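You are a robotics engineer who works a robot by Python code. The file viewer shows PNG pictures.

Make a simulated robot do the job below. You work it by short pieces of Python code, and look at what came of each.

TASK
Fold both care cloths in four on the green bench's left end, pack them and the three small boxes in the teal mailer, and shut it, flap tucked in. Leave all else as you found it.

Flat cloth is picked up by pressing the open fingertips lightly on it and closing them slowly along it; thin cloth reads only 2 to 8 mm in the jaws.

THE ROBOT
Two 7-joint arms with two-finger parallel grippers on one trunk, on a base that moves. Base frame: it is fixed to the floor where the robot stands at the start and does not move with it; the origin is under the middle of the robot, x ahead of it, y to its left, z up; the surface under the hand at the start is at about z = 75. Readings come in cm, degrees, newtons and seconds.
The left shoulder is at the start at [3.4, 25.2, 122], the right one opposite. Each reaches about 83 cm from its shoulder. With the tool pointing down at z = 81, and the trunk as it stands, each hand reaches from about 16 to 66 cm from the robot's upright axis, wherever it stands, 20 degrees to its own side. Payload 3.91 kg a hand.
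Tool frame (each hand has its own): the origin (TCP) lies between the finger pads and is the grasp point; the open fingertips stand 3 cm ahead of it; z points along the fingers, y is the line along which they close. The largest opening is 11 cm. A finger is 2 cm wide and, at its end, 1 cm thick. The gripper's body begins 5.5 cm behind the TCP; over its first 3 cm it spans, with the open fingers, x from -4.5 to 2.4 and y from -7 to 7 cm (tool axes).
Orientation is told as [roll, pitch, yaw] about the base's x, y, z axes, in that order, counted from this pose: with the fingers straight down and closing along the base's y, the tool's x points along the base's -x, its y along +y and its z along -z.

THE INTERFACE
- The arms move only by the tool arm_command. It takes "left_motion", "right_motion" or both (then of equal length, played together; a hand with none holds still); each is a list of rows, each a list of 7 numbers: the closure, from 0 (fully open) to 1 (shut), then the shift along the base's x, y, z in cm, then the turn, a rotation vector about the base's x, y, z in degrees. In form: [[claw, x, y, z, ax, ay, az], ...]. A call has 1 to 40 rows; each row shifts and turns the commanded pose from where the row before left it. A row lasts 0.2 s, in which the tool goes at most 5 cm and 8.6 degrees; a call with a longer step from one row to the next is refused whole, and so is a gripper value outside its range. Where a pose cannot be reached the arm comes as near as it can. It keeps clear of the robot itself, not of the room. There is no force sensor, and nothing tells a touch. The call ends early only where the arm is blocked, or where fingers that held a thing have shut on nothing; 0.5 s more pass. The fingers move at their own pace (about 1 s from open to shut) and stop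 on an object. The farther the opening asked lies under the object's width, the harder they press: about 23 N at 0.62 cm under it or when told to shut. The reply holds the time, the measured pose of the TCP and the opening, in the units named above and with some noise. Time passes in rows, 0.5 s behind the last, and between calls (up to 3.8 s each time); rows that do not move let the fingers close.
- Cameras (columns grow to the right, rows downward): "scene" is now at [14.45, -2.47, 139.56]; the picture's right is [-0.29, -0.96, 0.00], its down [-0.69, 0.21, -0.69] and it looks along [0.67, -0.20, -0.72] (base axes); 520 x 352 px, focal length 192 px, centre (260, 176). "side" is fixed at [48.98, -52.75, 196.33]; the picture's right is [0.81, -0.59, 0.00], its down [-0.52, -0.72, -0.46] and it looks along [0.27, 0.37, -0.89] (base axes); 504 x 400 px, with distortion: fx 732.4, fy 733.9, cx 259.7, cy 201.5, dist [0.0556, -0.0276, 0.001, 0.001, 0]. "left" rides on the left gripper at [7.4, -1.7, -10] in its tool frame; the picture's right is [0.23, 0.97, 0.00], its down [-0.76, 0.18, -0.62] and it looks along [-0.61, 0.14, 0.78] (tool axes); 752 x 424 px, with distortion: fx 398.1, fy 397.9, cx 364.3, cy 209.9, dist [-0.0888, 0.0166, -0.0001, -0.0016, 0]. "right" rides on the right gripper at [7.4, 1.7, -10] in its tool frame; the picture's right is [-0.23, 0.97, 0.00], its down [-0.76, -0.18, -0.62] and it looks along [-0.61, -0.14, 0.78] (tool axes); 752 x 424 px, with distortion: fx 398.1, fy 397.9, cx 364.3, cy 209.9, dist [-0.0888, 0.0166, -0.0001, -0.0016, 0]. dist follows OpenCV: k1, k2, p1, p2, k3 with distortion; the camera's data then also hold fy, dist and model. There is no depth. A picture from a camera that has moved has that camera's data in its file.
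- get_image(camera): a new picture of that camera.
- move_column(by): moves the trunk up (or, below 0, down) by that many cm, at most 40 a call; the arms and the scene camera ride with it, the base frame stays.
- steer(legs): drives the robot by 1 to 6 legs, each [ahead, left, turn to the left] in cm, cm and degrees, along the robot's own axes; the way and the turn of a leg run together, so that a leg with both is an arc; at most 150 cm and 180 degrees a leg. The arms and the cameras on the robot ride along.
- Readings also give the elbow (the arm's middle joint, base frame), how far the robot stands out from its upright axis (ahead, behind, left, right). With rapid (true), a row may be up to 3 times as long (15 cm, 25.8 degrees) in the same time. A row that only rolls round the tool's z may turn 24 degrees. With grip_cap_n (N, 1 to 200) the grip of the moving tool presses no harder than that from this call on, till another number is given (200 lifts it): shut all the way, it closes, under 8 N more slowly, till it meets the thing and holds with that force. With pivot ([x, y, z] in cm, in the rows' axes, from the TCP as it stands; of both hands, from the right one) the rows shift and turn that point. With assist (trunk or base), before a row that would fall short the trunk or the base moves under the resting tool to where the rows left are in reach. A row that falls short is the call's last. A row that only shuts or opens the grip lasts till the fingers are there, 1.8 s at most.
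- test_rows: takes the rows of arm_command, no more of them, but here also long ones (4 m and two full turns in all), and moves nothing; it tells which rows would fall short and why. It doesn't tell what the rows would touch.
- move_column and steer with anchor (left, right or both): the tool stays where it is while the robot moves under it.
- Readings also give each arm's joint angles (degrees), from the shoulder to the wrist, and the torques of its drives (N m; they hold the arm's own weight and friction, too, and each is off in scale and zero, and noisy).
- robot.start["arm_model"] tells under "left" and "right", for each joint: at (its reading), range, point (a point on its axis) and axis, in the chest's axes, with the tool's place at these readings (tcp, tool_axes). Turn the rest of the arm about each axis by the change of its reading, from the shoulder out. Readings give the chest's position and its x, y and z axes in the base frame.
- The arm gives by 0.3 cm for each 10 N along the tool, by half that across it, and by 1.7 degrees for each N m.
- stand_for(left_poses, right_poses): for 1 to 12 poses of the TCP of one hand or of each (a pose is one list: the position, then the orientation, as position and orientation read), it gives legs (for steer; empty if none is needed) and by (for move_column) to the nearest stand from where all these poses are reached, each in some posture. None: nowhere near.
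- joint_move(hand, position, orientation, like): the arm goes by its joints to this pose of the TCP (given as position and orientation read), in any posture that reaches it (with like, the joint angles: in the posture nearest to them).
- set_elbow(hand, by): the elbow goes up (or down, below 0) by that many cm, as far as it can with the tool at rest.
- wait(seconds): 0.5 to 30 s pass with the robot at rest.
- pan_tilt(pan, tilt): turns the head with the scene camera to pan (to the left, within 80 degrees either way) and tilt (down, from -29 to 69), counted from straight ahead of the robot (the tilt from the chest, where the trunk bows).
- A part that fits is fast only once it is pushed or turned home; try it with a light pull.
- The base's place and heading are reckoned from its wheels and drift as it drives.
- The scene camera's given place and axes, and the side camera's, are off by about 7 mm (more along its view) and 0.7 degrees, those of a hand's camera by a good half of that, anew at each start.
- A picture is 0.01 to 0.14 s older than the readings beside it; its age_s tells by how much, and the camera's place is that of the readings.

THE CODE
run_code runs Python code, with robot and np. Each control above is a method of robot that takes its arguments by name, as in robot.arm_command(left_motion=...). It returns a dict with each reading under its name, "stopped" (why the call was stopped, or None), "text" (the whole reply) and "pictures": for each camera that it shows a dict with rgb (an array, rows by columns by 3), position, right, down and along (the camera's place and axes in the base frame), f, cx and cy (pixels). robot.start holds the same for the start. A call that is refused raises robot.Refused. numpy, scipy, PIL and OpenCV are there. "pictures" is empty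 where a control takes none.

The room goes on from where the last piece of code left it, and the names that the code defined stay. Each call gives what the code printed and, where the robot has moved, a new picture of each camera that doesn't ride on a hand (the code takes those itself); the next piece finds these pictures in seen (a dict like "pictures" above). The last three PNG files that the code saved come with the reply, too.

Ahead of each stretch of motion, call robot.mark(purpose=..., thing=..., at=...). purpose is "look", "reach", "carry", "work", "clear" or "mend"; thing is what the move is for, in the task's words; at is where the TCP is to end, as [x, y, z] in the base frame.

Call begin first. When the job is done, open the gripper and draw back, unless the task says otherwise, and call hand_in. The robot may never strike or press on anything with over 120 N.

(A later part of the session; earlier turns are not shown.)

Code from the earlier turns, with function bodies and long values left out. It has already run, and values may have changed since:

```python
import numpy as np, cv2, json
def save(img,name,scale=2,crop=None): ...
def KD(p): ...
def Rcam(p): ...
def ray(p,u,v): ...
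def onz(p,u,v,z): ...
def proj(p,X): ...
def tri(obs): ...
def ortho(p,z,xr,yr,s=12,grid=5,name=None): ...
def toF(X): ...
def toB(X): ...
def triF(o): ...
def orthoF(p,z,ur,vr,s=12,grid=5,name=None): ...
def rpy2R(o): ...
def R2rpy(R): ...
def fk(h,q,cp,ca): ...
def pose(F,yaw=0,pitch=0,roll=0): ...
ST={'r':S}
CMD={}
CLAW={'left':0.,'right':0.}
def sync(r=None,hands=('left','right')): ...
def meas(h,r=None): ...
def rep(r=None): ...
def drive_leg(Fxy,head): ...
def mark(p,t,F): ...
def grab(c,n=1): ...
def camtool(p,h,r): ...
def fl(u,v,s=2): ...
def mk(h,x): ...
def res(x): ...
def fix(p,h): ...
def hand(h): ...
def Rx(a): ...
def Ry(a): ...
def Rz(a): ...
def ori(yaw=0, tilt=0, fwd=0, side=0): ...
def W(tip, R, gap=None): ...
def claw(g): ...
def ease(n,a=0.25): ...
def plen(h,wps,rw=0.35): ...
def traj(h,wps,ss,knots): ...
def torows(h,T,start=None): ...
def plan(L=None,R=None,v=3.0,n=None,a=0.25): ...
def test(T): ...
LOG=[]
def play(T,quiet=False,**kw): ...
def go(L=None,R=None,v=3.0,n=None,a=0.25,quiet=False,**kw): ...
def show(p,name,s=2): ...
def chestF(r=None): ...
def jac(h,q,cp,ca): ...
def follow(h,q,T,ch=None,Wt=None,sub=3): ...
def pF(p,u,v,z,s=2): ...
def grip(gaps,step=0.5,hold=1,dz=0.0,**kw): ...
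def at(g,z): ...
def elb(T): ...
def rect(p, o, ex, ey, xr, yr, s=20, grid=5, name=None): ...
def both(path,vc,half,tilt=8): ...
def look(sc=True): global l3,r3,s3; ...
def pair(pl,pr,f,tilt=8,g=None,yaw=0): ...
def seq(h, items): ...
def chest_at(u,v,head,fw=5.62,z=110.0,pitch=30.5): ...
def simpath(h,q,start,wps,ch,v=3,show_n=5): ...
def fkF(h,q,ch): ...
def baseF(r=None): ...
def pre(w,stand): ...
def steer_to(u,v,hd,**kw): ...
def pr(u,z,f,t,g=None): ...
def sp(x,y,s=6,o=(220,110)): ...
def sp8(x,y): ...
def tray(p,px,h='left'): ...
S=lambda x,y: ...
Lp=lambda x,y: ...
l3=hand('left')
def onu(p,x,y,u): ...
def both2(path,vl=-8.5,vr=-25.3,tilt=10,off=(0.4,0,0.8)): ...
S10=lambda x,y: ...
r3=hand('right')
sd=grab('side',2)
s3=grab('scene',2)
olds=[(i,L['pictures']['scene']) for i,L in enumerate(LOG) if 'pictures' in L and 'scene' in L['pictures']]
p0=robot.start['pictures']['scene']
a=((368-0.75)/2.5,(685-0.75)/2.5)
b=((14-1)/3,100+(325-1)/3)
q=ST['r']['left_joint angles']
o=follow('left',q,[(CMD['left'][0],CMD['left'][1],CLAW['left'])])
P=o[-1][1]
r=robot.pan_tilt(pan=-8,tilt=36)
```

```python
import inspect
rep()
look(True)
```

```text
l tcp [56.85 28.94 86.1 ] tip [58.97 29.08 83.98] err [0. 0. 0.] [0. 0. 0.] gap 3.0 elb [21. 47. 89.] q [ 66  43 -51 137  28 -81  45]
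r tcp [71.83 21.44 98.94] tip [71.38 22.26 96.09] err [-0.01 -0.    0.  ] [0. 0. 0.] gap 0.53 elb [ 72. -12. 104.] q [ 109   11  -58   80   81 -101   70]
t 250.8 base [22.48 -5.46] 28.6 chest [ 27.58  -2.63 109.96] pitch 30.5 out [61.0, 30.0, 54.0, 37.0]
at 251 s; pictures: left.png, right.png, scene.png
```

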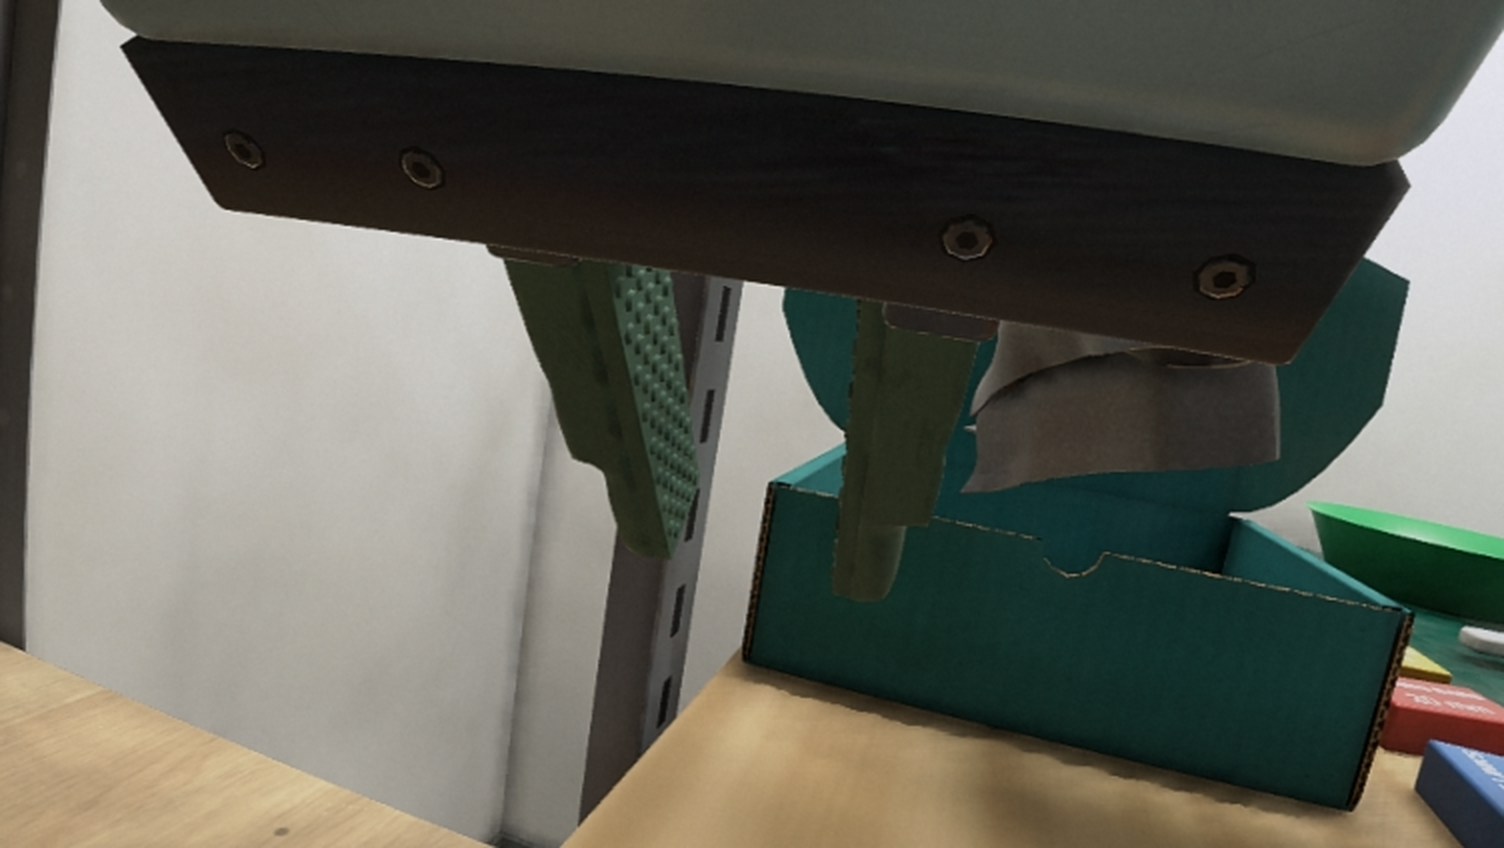

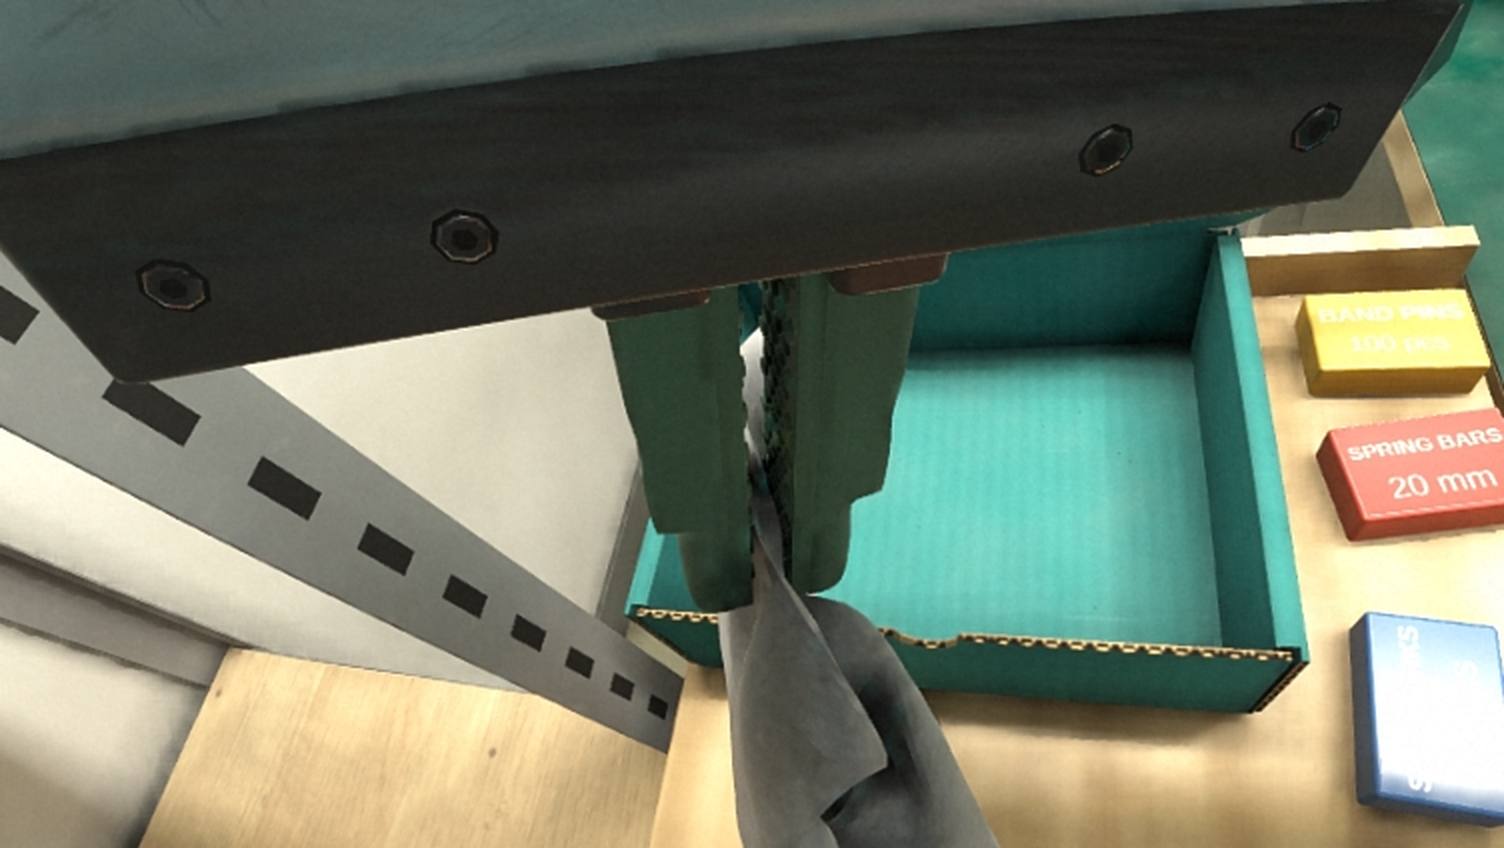

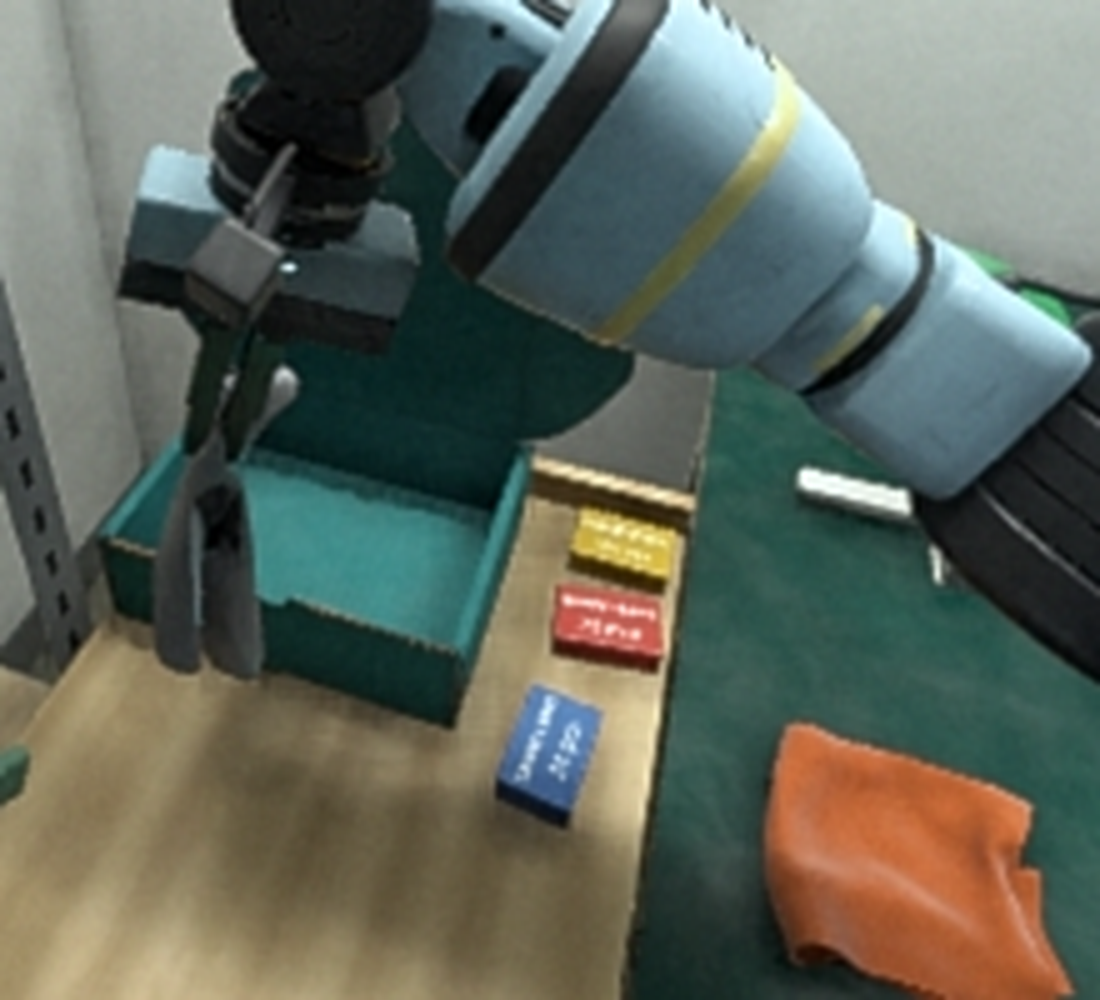

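```python
def t2(a,b): 
    X,e=triF([(l3,*fl(*a)),(r3,*fl(*b))]); return X.round(2),np.round(e,2)
print('FL top',t2((772,483),(626,608)))
print('FR top',t2((1414,611),(1309,662)))
print('FR bot',t2((1353,812),(1255,712)))
print('BR inner top',t2((1231,515),(1217,236)))
for z in (82.2,82.6):
    print('z',z,[pF(r3,*p,z).round(2) for p in [(626,608),(1309,662),(1241,232),(1217,236),(1278,648),(660,603)]])
print('floor',[pF(r3,*p,75.6).round(2) for p in [(1192,343),(910,352),(1220,640)]])
print('yellow top',[pF(r3,*p,77.7).round(2) for p in [(1303,293),(1470,290),(1492,362),(1320,368)]])
print('red top',[pF(r3,*p,77.7).round(2) for p in [(1331,428),(1497,409),(1362,523)]])
print('blue top',[pF(r3,*p,77.7).round(2) for p in [(1366,613),(1492,616),(1374,808)]])
print('blue corner',t2((1430,742),(1366,613)))
orthoF(r3,82.3,(68,96),(0,38),25,2,'o1.png')
orthoF(r3,77.7,(68,96),(-4,16),35,1,'o2.png')
```

```text
FL top (array([74.66, 32.66, 81.94]), array([0.36, 0.36]))
FR top (array([73.89,  9.48, 81.9 ]), array([0.24, 0.24]))
FR bot (array([74.05,  9.49, 74.21]), array([0.28, 0.28]))
BR inner top (array([91.67,  9.99, 81.67]), array([0.19, 0.19]))
z 82.2 [array([74.6 , 32.93, 82.2 ]), array([73.91,  9.78, 82.2 ]), array([91.37,  9.38, 82.2 ]), array([91.25, 10.3 , 82.2 ]), array([74.31, 10.58, 82.2 ]), array([74.89, 31.51, 82.2 ])]
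z 82.6 [array([74.48, 32.69, 82.6 ]), array([73.79,  9.89, 82.6 ]), array([90.99,  9.5 , 82.6 ]), array([90.87, 10.41, 82.6 ]), array([74.19, 10.68, 82.6 ]), array([74.76, 31.29, 82.6 ])]
floor [array([90.76, 10.57, 75.6 ]), array([91.11, 24.01, 75.6 ]), array([76.54, 10.98, 75.6 ])]
yellow top [array([91.67,  6.1 , 77.7 ]), array([91.31, -0.37, 77.7 ]), array([87.57, -0.18, 77.7 ]), array([87.6 ,  6.15, 77.7 ])]
red top [array([84.68,  6.27, 77.7 ]), array([85.36,  0.23, 77.7 ]), array([80.53,  5.93, 77.7 ])]
blue top [array([77.03,  6.43, 77.7 ]), array([77.01,  2.49, 77.7 ]), array([70.51,  7.27, 77.7 ])]
blue corner (array([77.42,  5.62, 76.17]), array([0.31, 0.31]))
at 251 s; pictures: o1.png, o2.png
```

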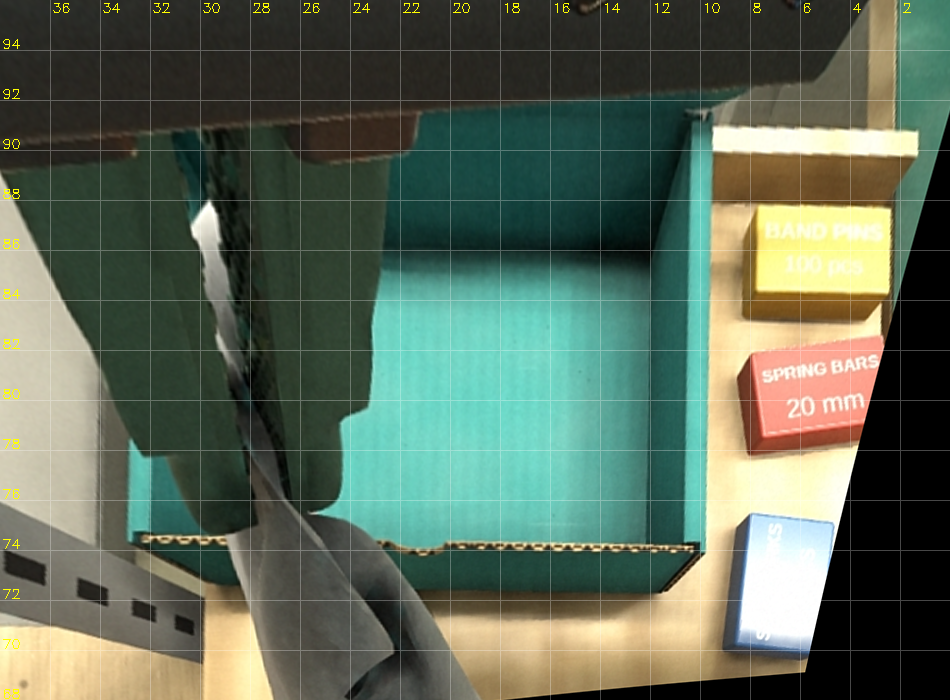

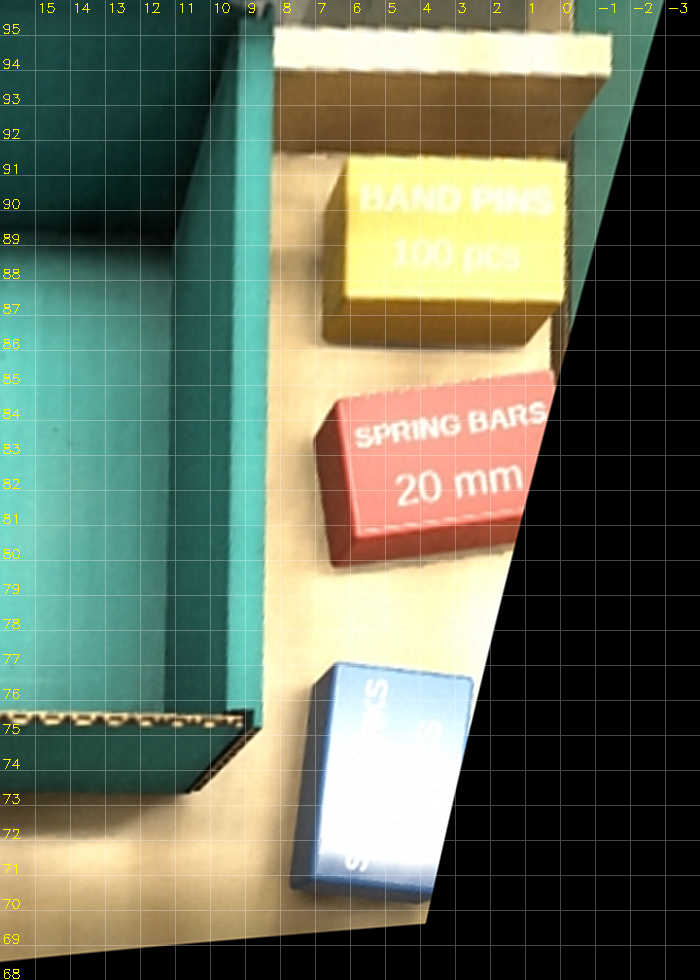

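```python
p,R=meas('right'); tip=p+3*R[:,2]; print(R.round(2))
n=np.array([R[0,1],R[1,1],0]); n/=np.linalg.norm(n); ax=np.array([n[1],-n[0],0])
def onplane(pic,x,y,P,n):
    o,d=ray(pic,x,y); o=toF(o); d=toF(d); return o+d*((P-o)@n)/(d@n)
for off in (0,1.5):
  for q in [(963,490),(1278,457),(1275,370),(1000,325)]:
    X=onplane(l3,*fl(*q),tip+n*off,n); print(off,q,X.round(1),'along',((X-tip)@ax).round(1))
for a,b in [((1278,457),(172,668))]:
    x,y=sp(*b,5,(190,110)); print(triF([(l3,*fl(*a)),(s3,x-0.3,y-4.5)]))
T=plan(R=[W((83,27.5,94),ori(-2,0,0,14))]); test(T)
try: elb(T)
except Exception as e: print(e)
```

```text
[[-0.92 -0.36 -0.15]
 [-0.39  0.88  0.27]
 [ 0.03  0.31 -0.95]]
0 (963, 490) [77.9 25.  82.4] along 7.1
0 (1278, 457) [63.1 18.8 86.9] along -8.9
0 (1275, 370) [63.7 19.1 88.8] along -8.3
0 (1000, 325) [77.4 24.7 89.4] along 6.5
1.5 (963, 490) [74.2 25.1 83. ] along 3.7
1.5 (1278, 457) [61.1 19.6 87. ] along -10.5
1.5 (1275, 370) [61.6 19.8 88.7] along -9.9
1.5 (1000, 325) [73.8 24.9 89.2] along 3.2
(array([64.69, 20.22, 88.06]), [2.21, 2.21])
test 6 rows: every row is in reach
r 0 elb [ 72. -11. 104.] wr [ 75.  17. 117.] q [ 110.   10.  -58.   77.   80. -100.   70.] e 0.0
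r 1 elb [ 71. -10. 105.] wr [ 77.  18. 117.] q [111.   9. -59.  71.  78. -99.  71.] e 0.0
r 2 elb [ 71.  -9. 106.] wr [ 79.  19. 116.] q [112.   6. -60.  64.  75. -97.  71.] e 0.0
r 3 elb [ 70.  -7. 107.] wr [ 81.  20. 116.] q [114.   3. -61.  55.  73. -96.  71.] e 0.0
r 4 elb [ 69.  -5. 108.] wr [ 82.  22. 116.] q [116.  -1. -61.  44.  72. -93.  70.] e 0.0
r 5 elb [ 68.  -4. 109.] wr [ 83.  22. 115.] q [118.  -3. -62.  38.  71. -92.  68.] e 0.0
at 251 s; pictures: scene, side
```

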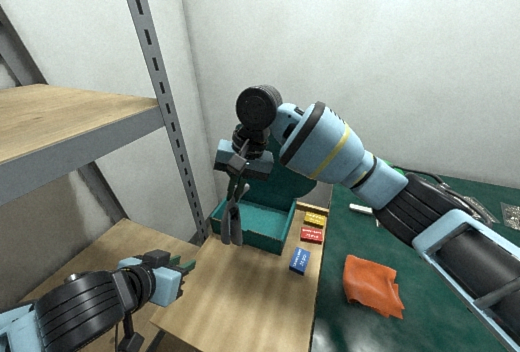

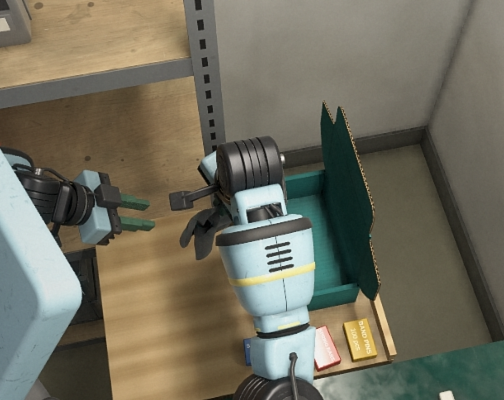

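```python
mark('carry','grey care cloth',(83.5,27.5,94.5))
go(R=[W((79,25.5,96),ori(7,0,0,15)),W((83.5,27.5,94.5),ori(-2,0,0,14))],v=2.2)
look(True)
```

```text
l tcp [56.85 28.92 86.11] tip [58.97 29.06 83.99] err [ 0.01 -0.02  0.01] [0. 0. 0.] gap 3.0 elb [21. 47. 89.] q [ 66  43 -51 137  28 -81  45]
r tcp [83.46 26.74 97.41] tip [83.47 27.47 94.5 ] err [-0.04 -0.04 -0.  ] [ 0.2 -0.1 -0.1] gap 0.5 elb [ 68.  -4. 109.] q [118  -4 -60  36  70 -92  67]
t 252.9 base [22.48 -5.46] 28.6 chest [ 27.58  -2.64 109.96] pitch 30.5 out [73.0, 30.0, 54.0, 31.0]
NOTE ["right joints allow a turn about the tool's z of: [110.0, -240.0]"]
at 253 s; pictures: scene, side, left.png, right.png, scene.png
```

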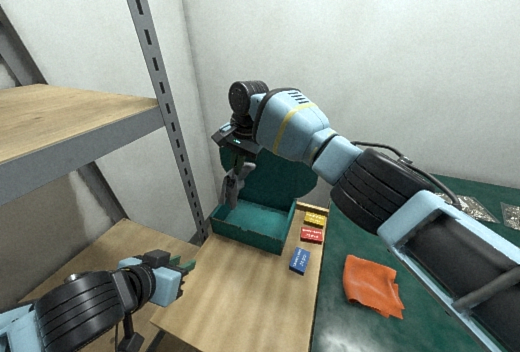

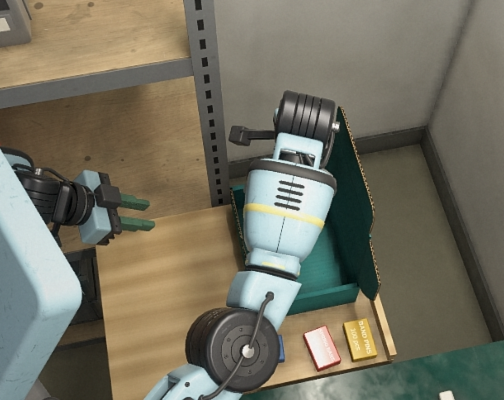

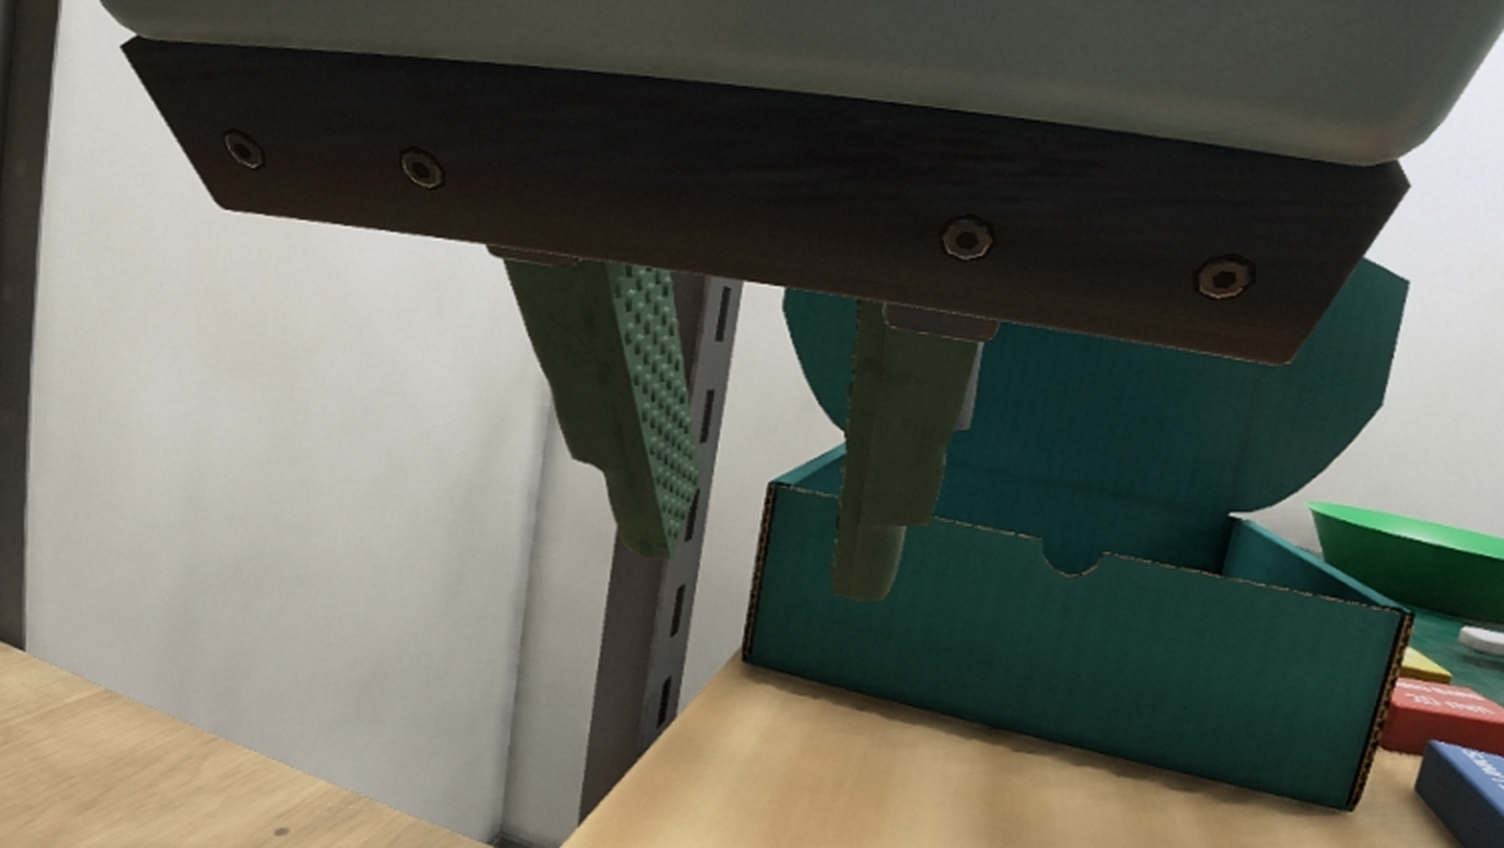

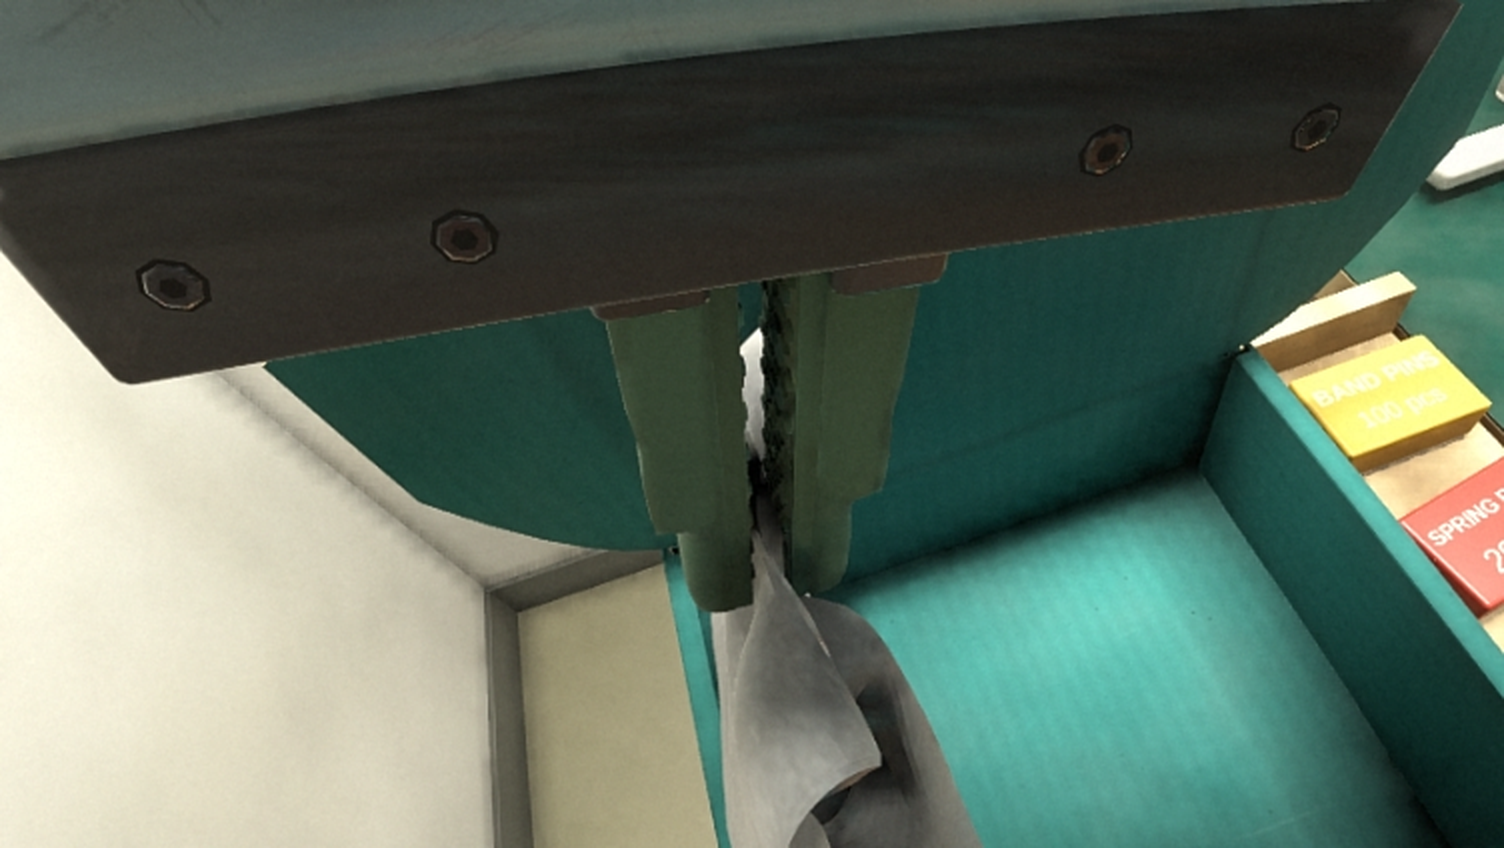

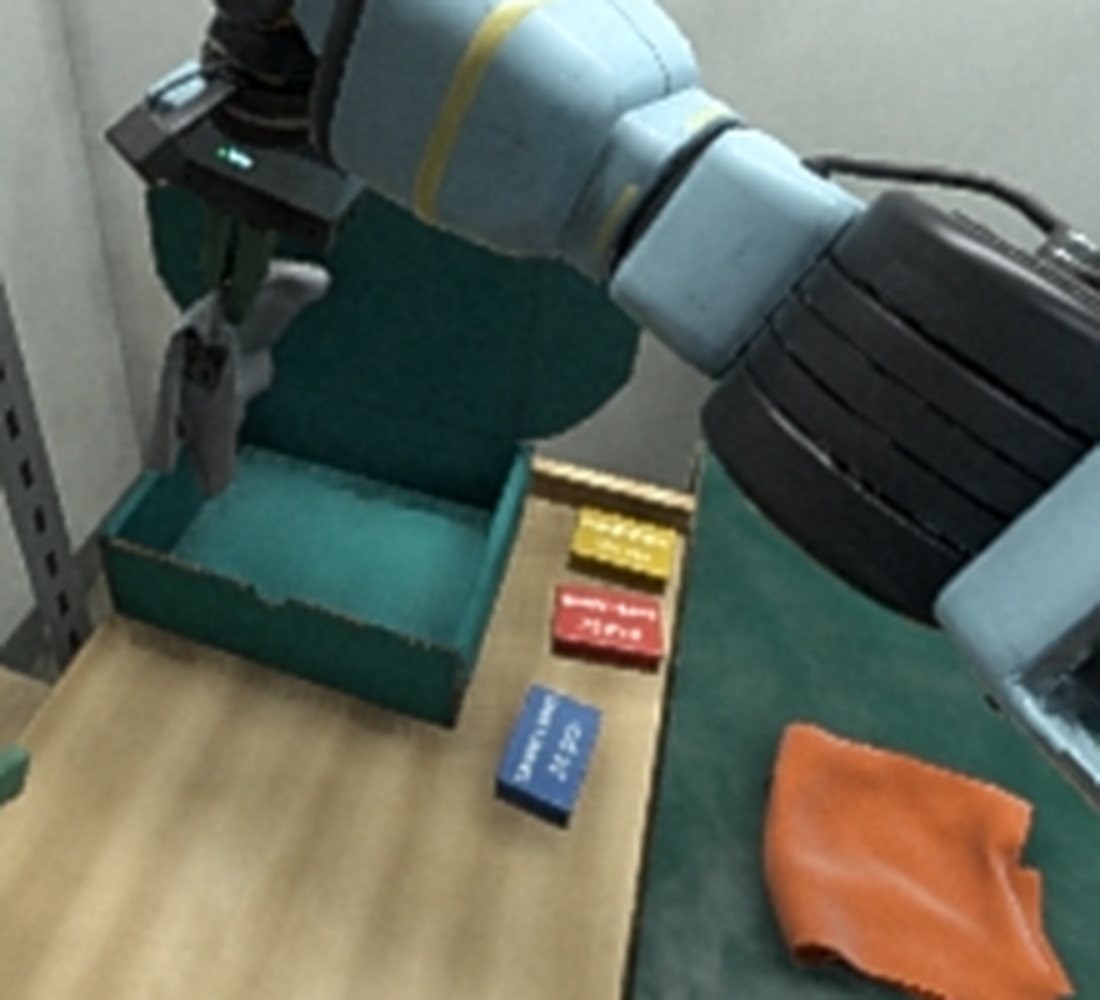

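```python
def sc(b,s=5,o=(190,110)):
    x,y=sp(*b,s,o); return (s3,x-0.3,y-4.5)
print(triF([(l3,*fl(968,430)),sc((212,493))]))
print('chk FR',triF([(l3,*fl(1412,612)),sc((463,660))]), 'FL',triF([(l3,*fl(772,483)),sc((103,538))]))
for v in (25,26,27,28,29,30):
    o,d=ray(*sc((212,493))); o=toF(o); d=toF(d); a=o+d*(v-o[1])/d[1]
    o,d=ray(*sc((160,470))); o=toF(o); d=toF(d); b=o+d*(v+3-o[1])/d[1]
    o,d=ray(*sc((325,275))); o=toF(o); d=toF(d); c=o+d*(v-o[1])/d[1]
    print(v,a.round(1),b.round(1),c.round(1))
print(triF([sc((238,318))]+[(r3,*fl(760,600))]))
```

```text
(array([78.89, 26.24, 85.52]), [1.25, 1.25])
chk FR (array([74.94,  9.67, 82.22]), [1.0, 1.0]) FL (array([76.55, 33.42, 81.78]), [0.77, 0.77])
25 [75.4 25.  90.3] [75.2 28.  91.1] [91.7 25.  94.8]
26 [76.9 26.  88.5] [76.5 29.  89.6] [94.1 26.  93.2]
27 [78.5 27.  86.7] [77.9 30.  88.1] [96.5 27.  91.7]
28 [80.1 28.  84.9] [79.3 31.  86.6] [98.8 28.  90.1]
29 [81.6 29.  83.2] [80.6 32.  85.1] [101.2  29.   88.5]
30 [83.2 30.  81.4] [82.  33.  83.5] [103.6  30.   87. ]
(array([81.79, 26.81, 97.04]), [0.66, 0.66])
at 253 s; pictures: none, as the robot has not moved
```

```python
wp=[W((83.0,28.2,90.5),ori(-2,0,0,18)),W((83,29.4,87.6),ori(-2,0,0,22)),W((83,27.5,85.3),ori(-2,0,0,22)),W((83,24.2,82.6),ori(-2,0,0,19)),W((83,21.0,79.6),ori(-2,0,0,13)),W((83,19.2,77.8),ori(-2,0,0,8))]
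T=plan(R=wp,v=1.5); test(T)
# body corner clearance over the right wall
print(min((p-5.5*R[:,2]-7*R[:,1])[2] for p,R,c in T['right']))
mark('carry','grey care cloth',(83,19.2,77.8))
play(T); look(True)
```

```text
test 18 rows: every row is in reach
85.2436603410323
l tcp [56.85 28.94 86.1 ] tip [58.97 29.08 83.98] err [0. 0. 0.] [0. 0. 0.] gap 3.0 elb [21. 47. 89.] q [ 66  43 -51 137  28 -81  45]
r tcp [83.01 18.83 80.82] tip [83.01 19.25 77.85] err [0.01 0.05 0.05] [ 0.   0.  -0.2] gap 0.53 elb [ 71. -12.  98.] q [100  11 -66  59  65 -88  74]
t 257.3 base [22.48 -5.46] 28.6 chest [ 27.58  -2.62 109.96] pitch 30.5 out [69.0, 30.0, 54.0, 37.0]
NOTE ["right joints allow a turn about the tool's z of: [100.0, -240.0]"]
at 257 s; pictures: scene, side, left.png, right.png, scene.png
```

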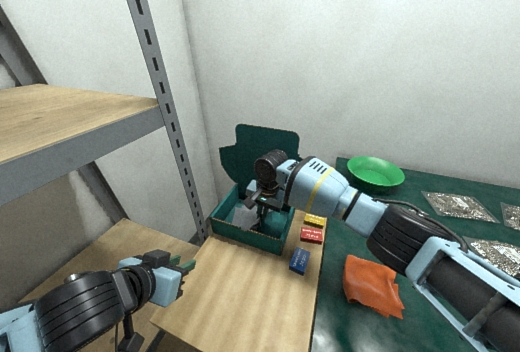

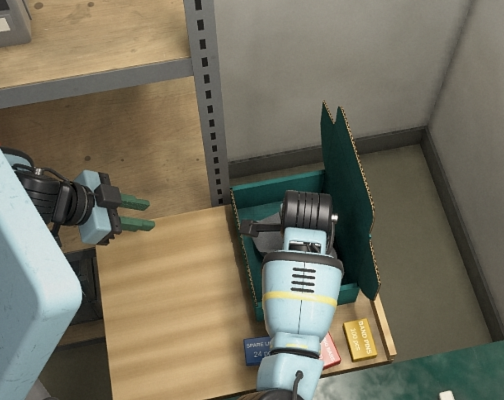

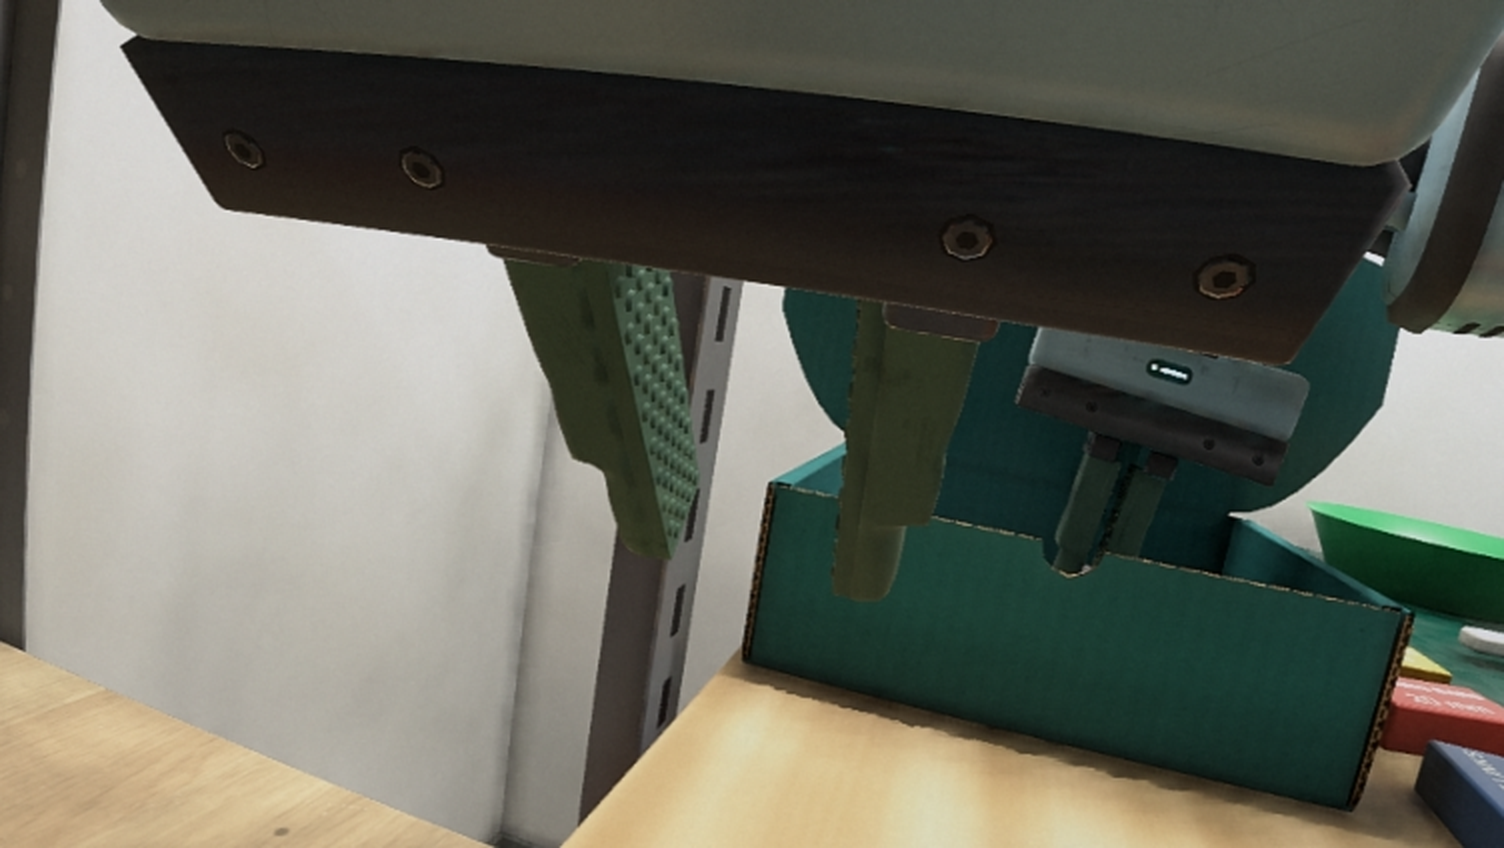

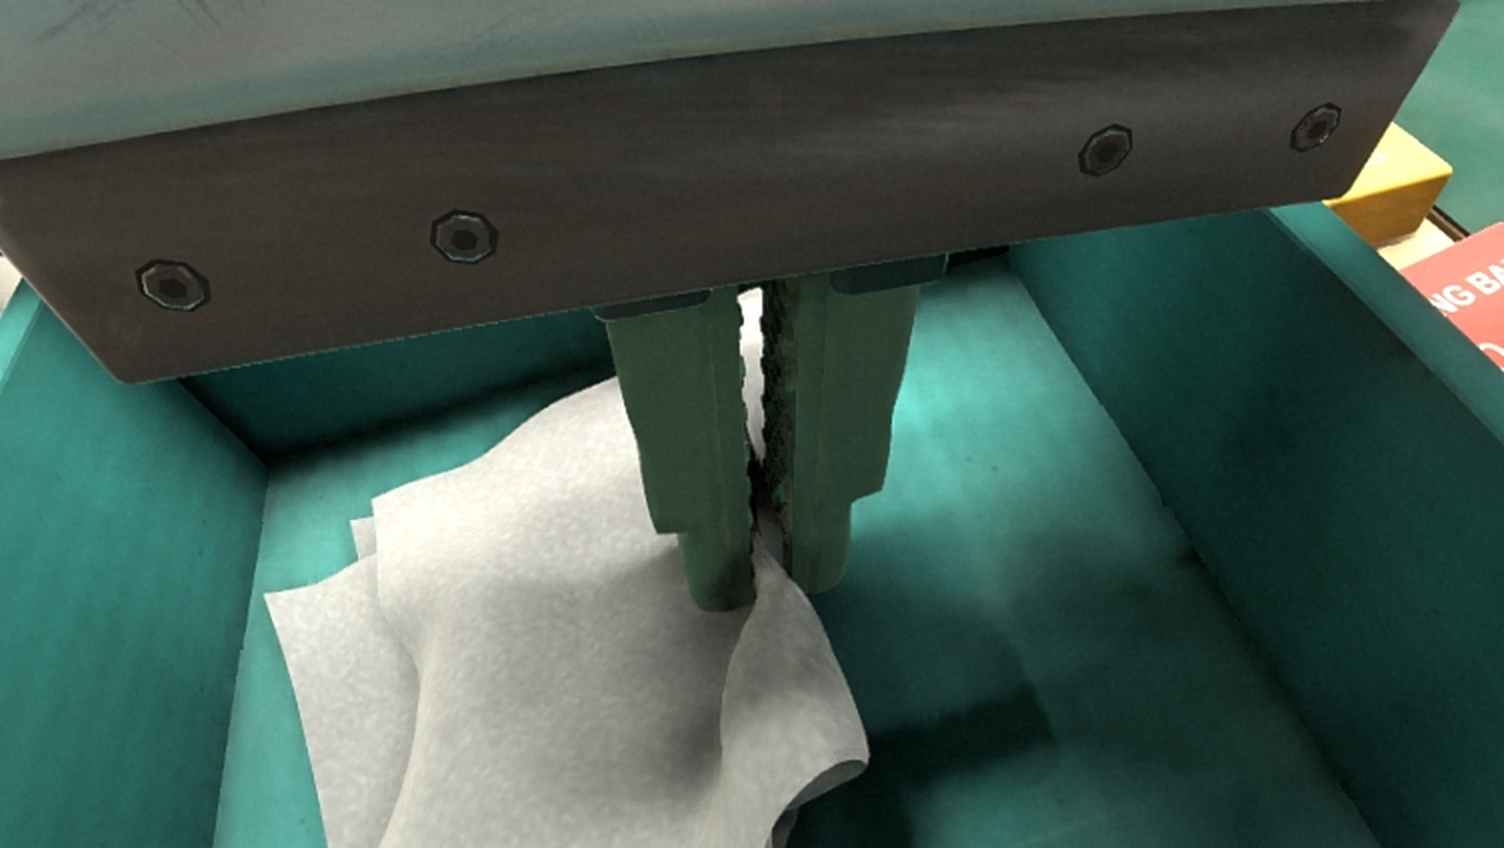

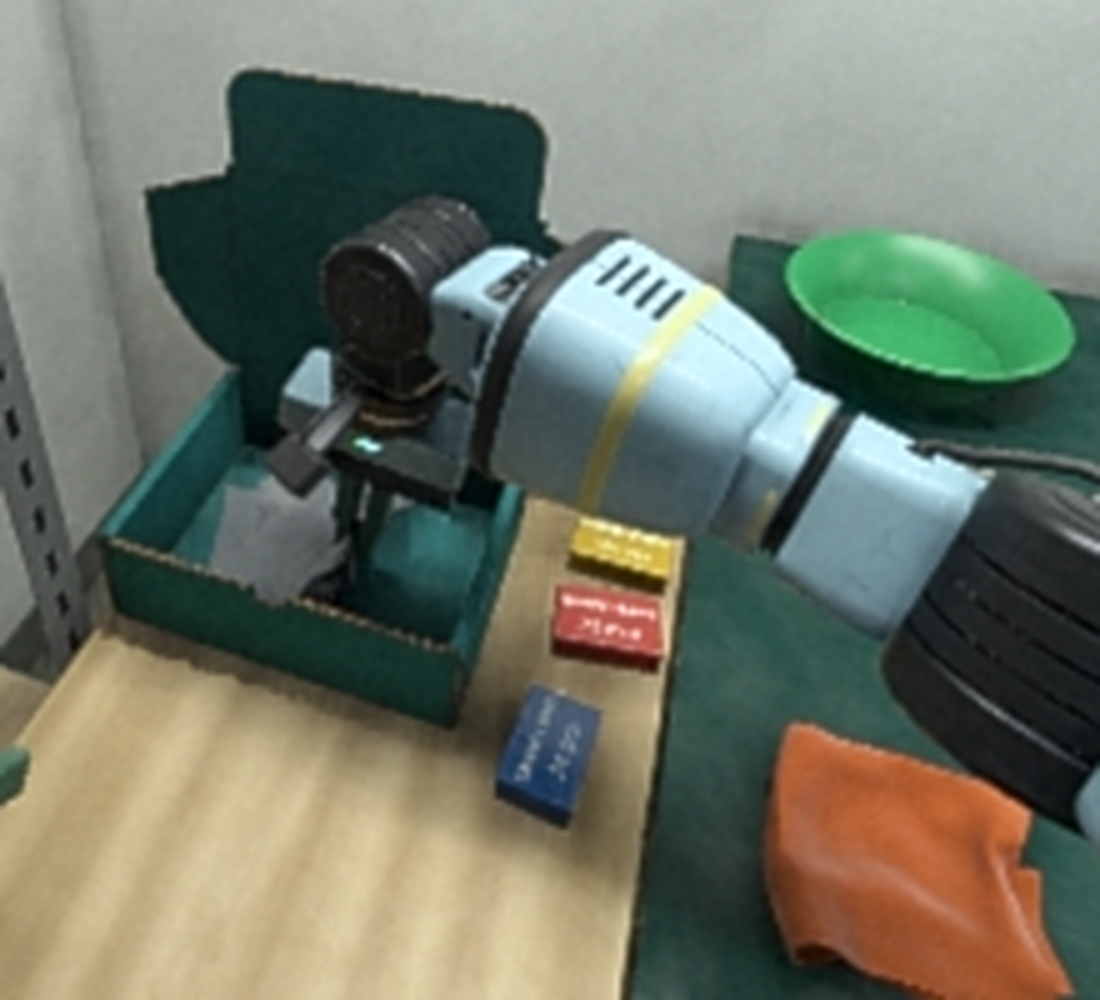

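```python
for z in (75.3,75.6): print(z,[pF(r3,*p,z).round(1) for p in [(268,465),(1005,258),(215,845),(1378,845)]])
print([pF(r3,*p,76).round(1) for p in [(265,595),(352,522),(373,500),(327,845),(615,378)]])
orthoF(s3,76,(70,96),(6,36),25,2,'o1.png')
sd=grab('side',3); save(sd['rgb'],'side.png',5,(210,170,400,380))
```

```text
75.3 [array([91.4, 31.5, 75.3]), array([90.9, 10.5, 75.3]), array([81.6, 31.5, 75.3]), array([75.6, 10.8, 75.3])]
75.6 [array([91.1, 31.3, 75.6]), array([90.7, 10.6, 75.6]), array([81.5, 31.3, 75.6]), array([75.6, 10.9, 75.6])]
[array([86.7, 30.5, 76. ]), array([88.1, 28.4, 76. ]), array([88.5, 27.9, 76. ]), array([80.8, 28.6, 76. ]), array([90.1, 21.5, 76. ])]
at 257 s; pictures: o1.png, side.png
```

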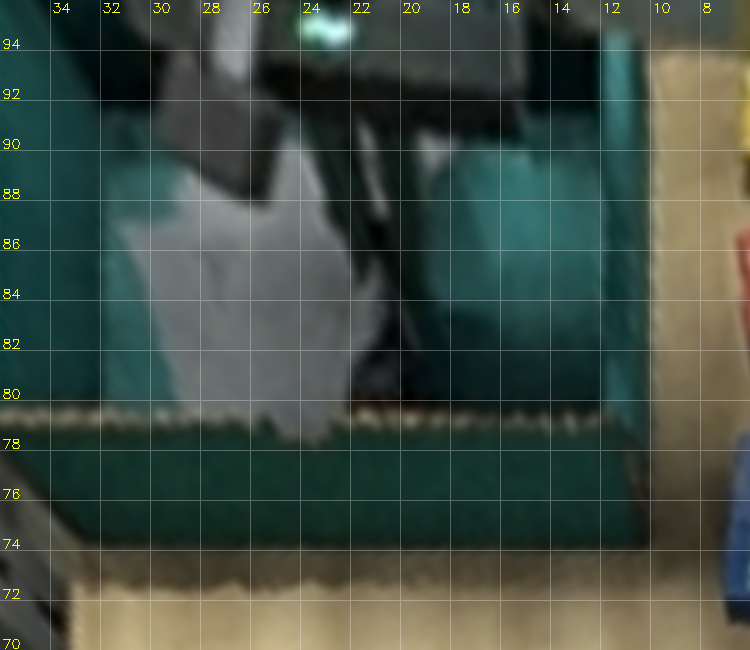

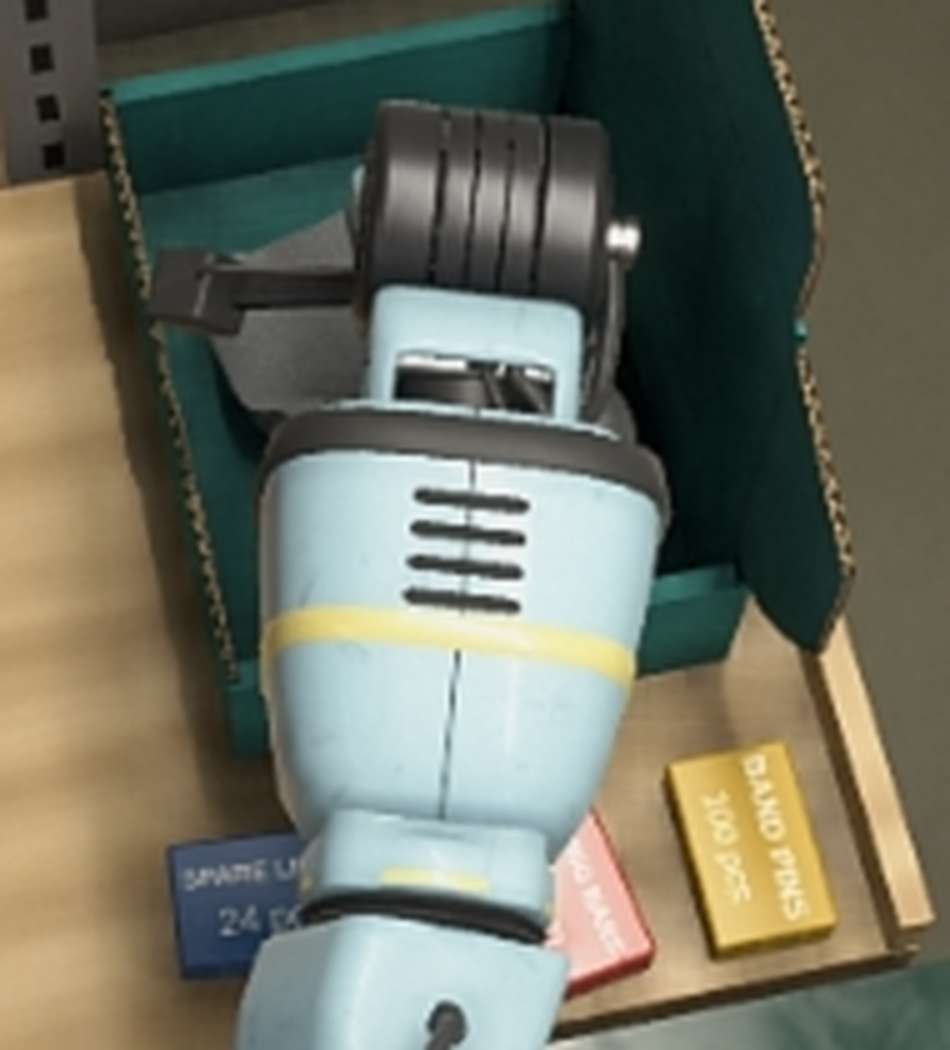

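```python
mark('carry','grey care cloth',(82.8,18.8,76.6))
R1=ori(-2,0,0,5)
play({'right':seq('right',[((82.8,18.8,76.6),R1,None,3)])},quiet=True)
mark('clear','grey care cloth',(82.8,18.4,84))
play({'right':seq('right',[((82.8,18.2,76.8),R1,2.4,4),((82.8,18.2,78.2),R1,2.6,2),((82.0,18.4,84),R1,2.6,3)])})
look(True)
```

```text
NOTE ["right joints allow a turn about the tool's z of: [100.0, -240.0]"]
l tcp [56.83 28.94 86.09] tip [58.95 29.09 83.97] err [-0.01  0.01 -0.01] [0. 0. 0.] gap 3.0 elb [21. 47. 89.] q [ 66  43 -51 137  28 -81  45]
r tcp [81.97 18.12 87.06] tip [81.97 18.39 84.07] err [-0.03 -0.02  0.07] [0.1 0.  0.2] gap 2.69 elb [ 71. -12. 101.] q [105  12 -66  64  68 -96  77]
t 260.4 base [22.48 -5.46] 28.6 chest [ 27.58  -2.63 110.02] pitch 30.5 out [68.0, 30.0, 54.0, 38.0]
NOTE ["right joints allow a turn about the tool's z of: [100.0, -250.0]"]
at 260 s; pictures: scene, side, left.png, right.png, scene.png
```

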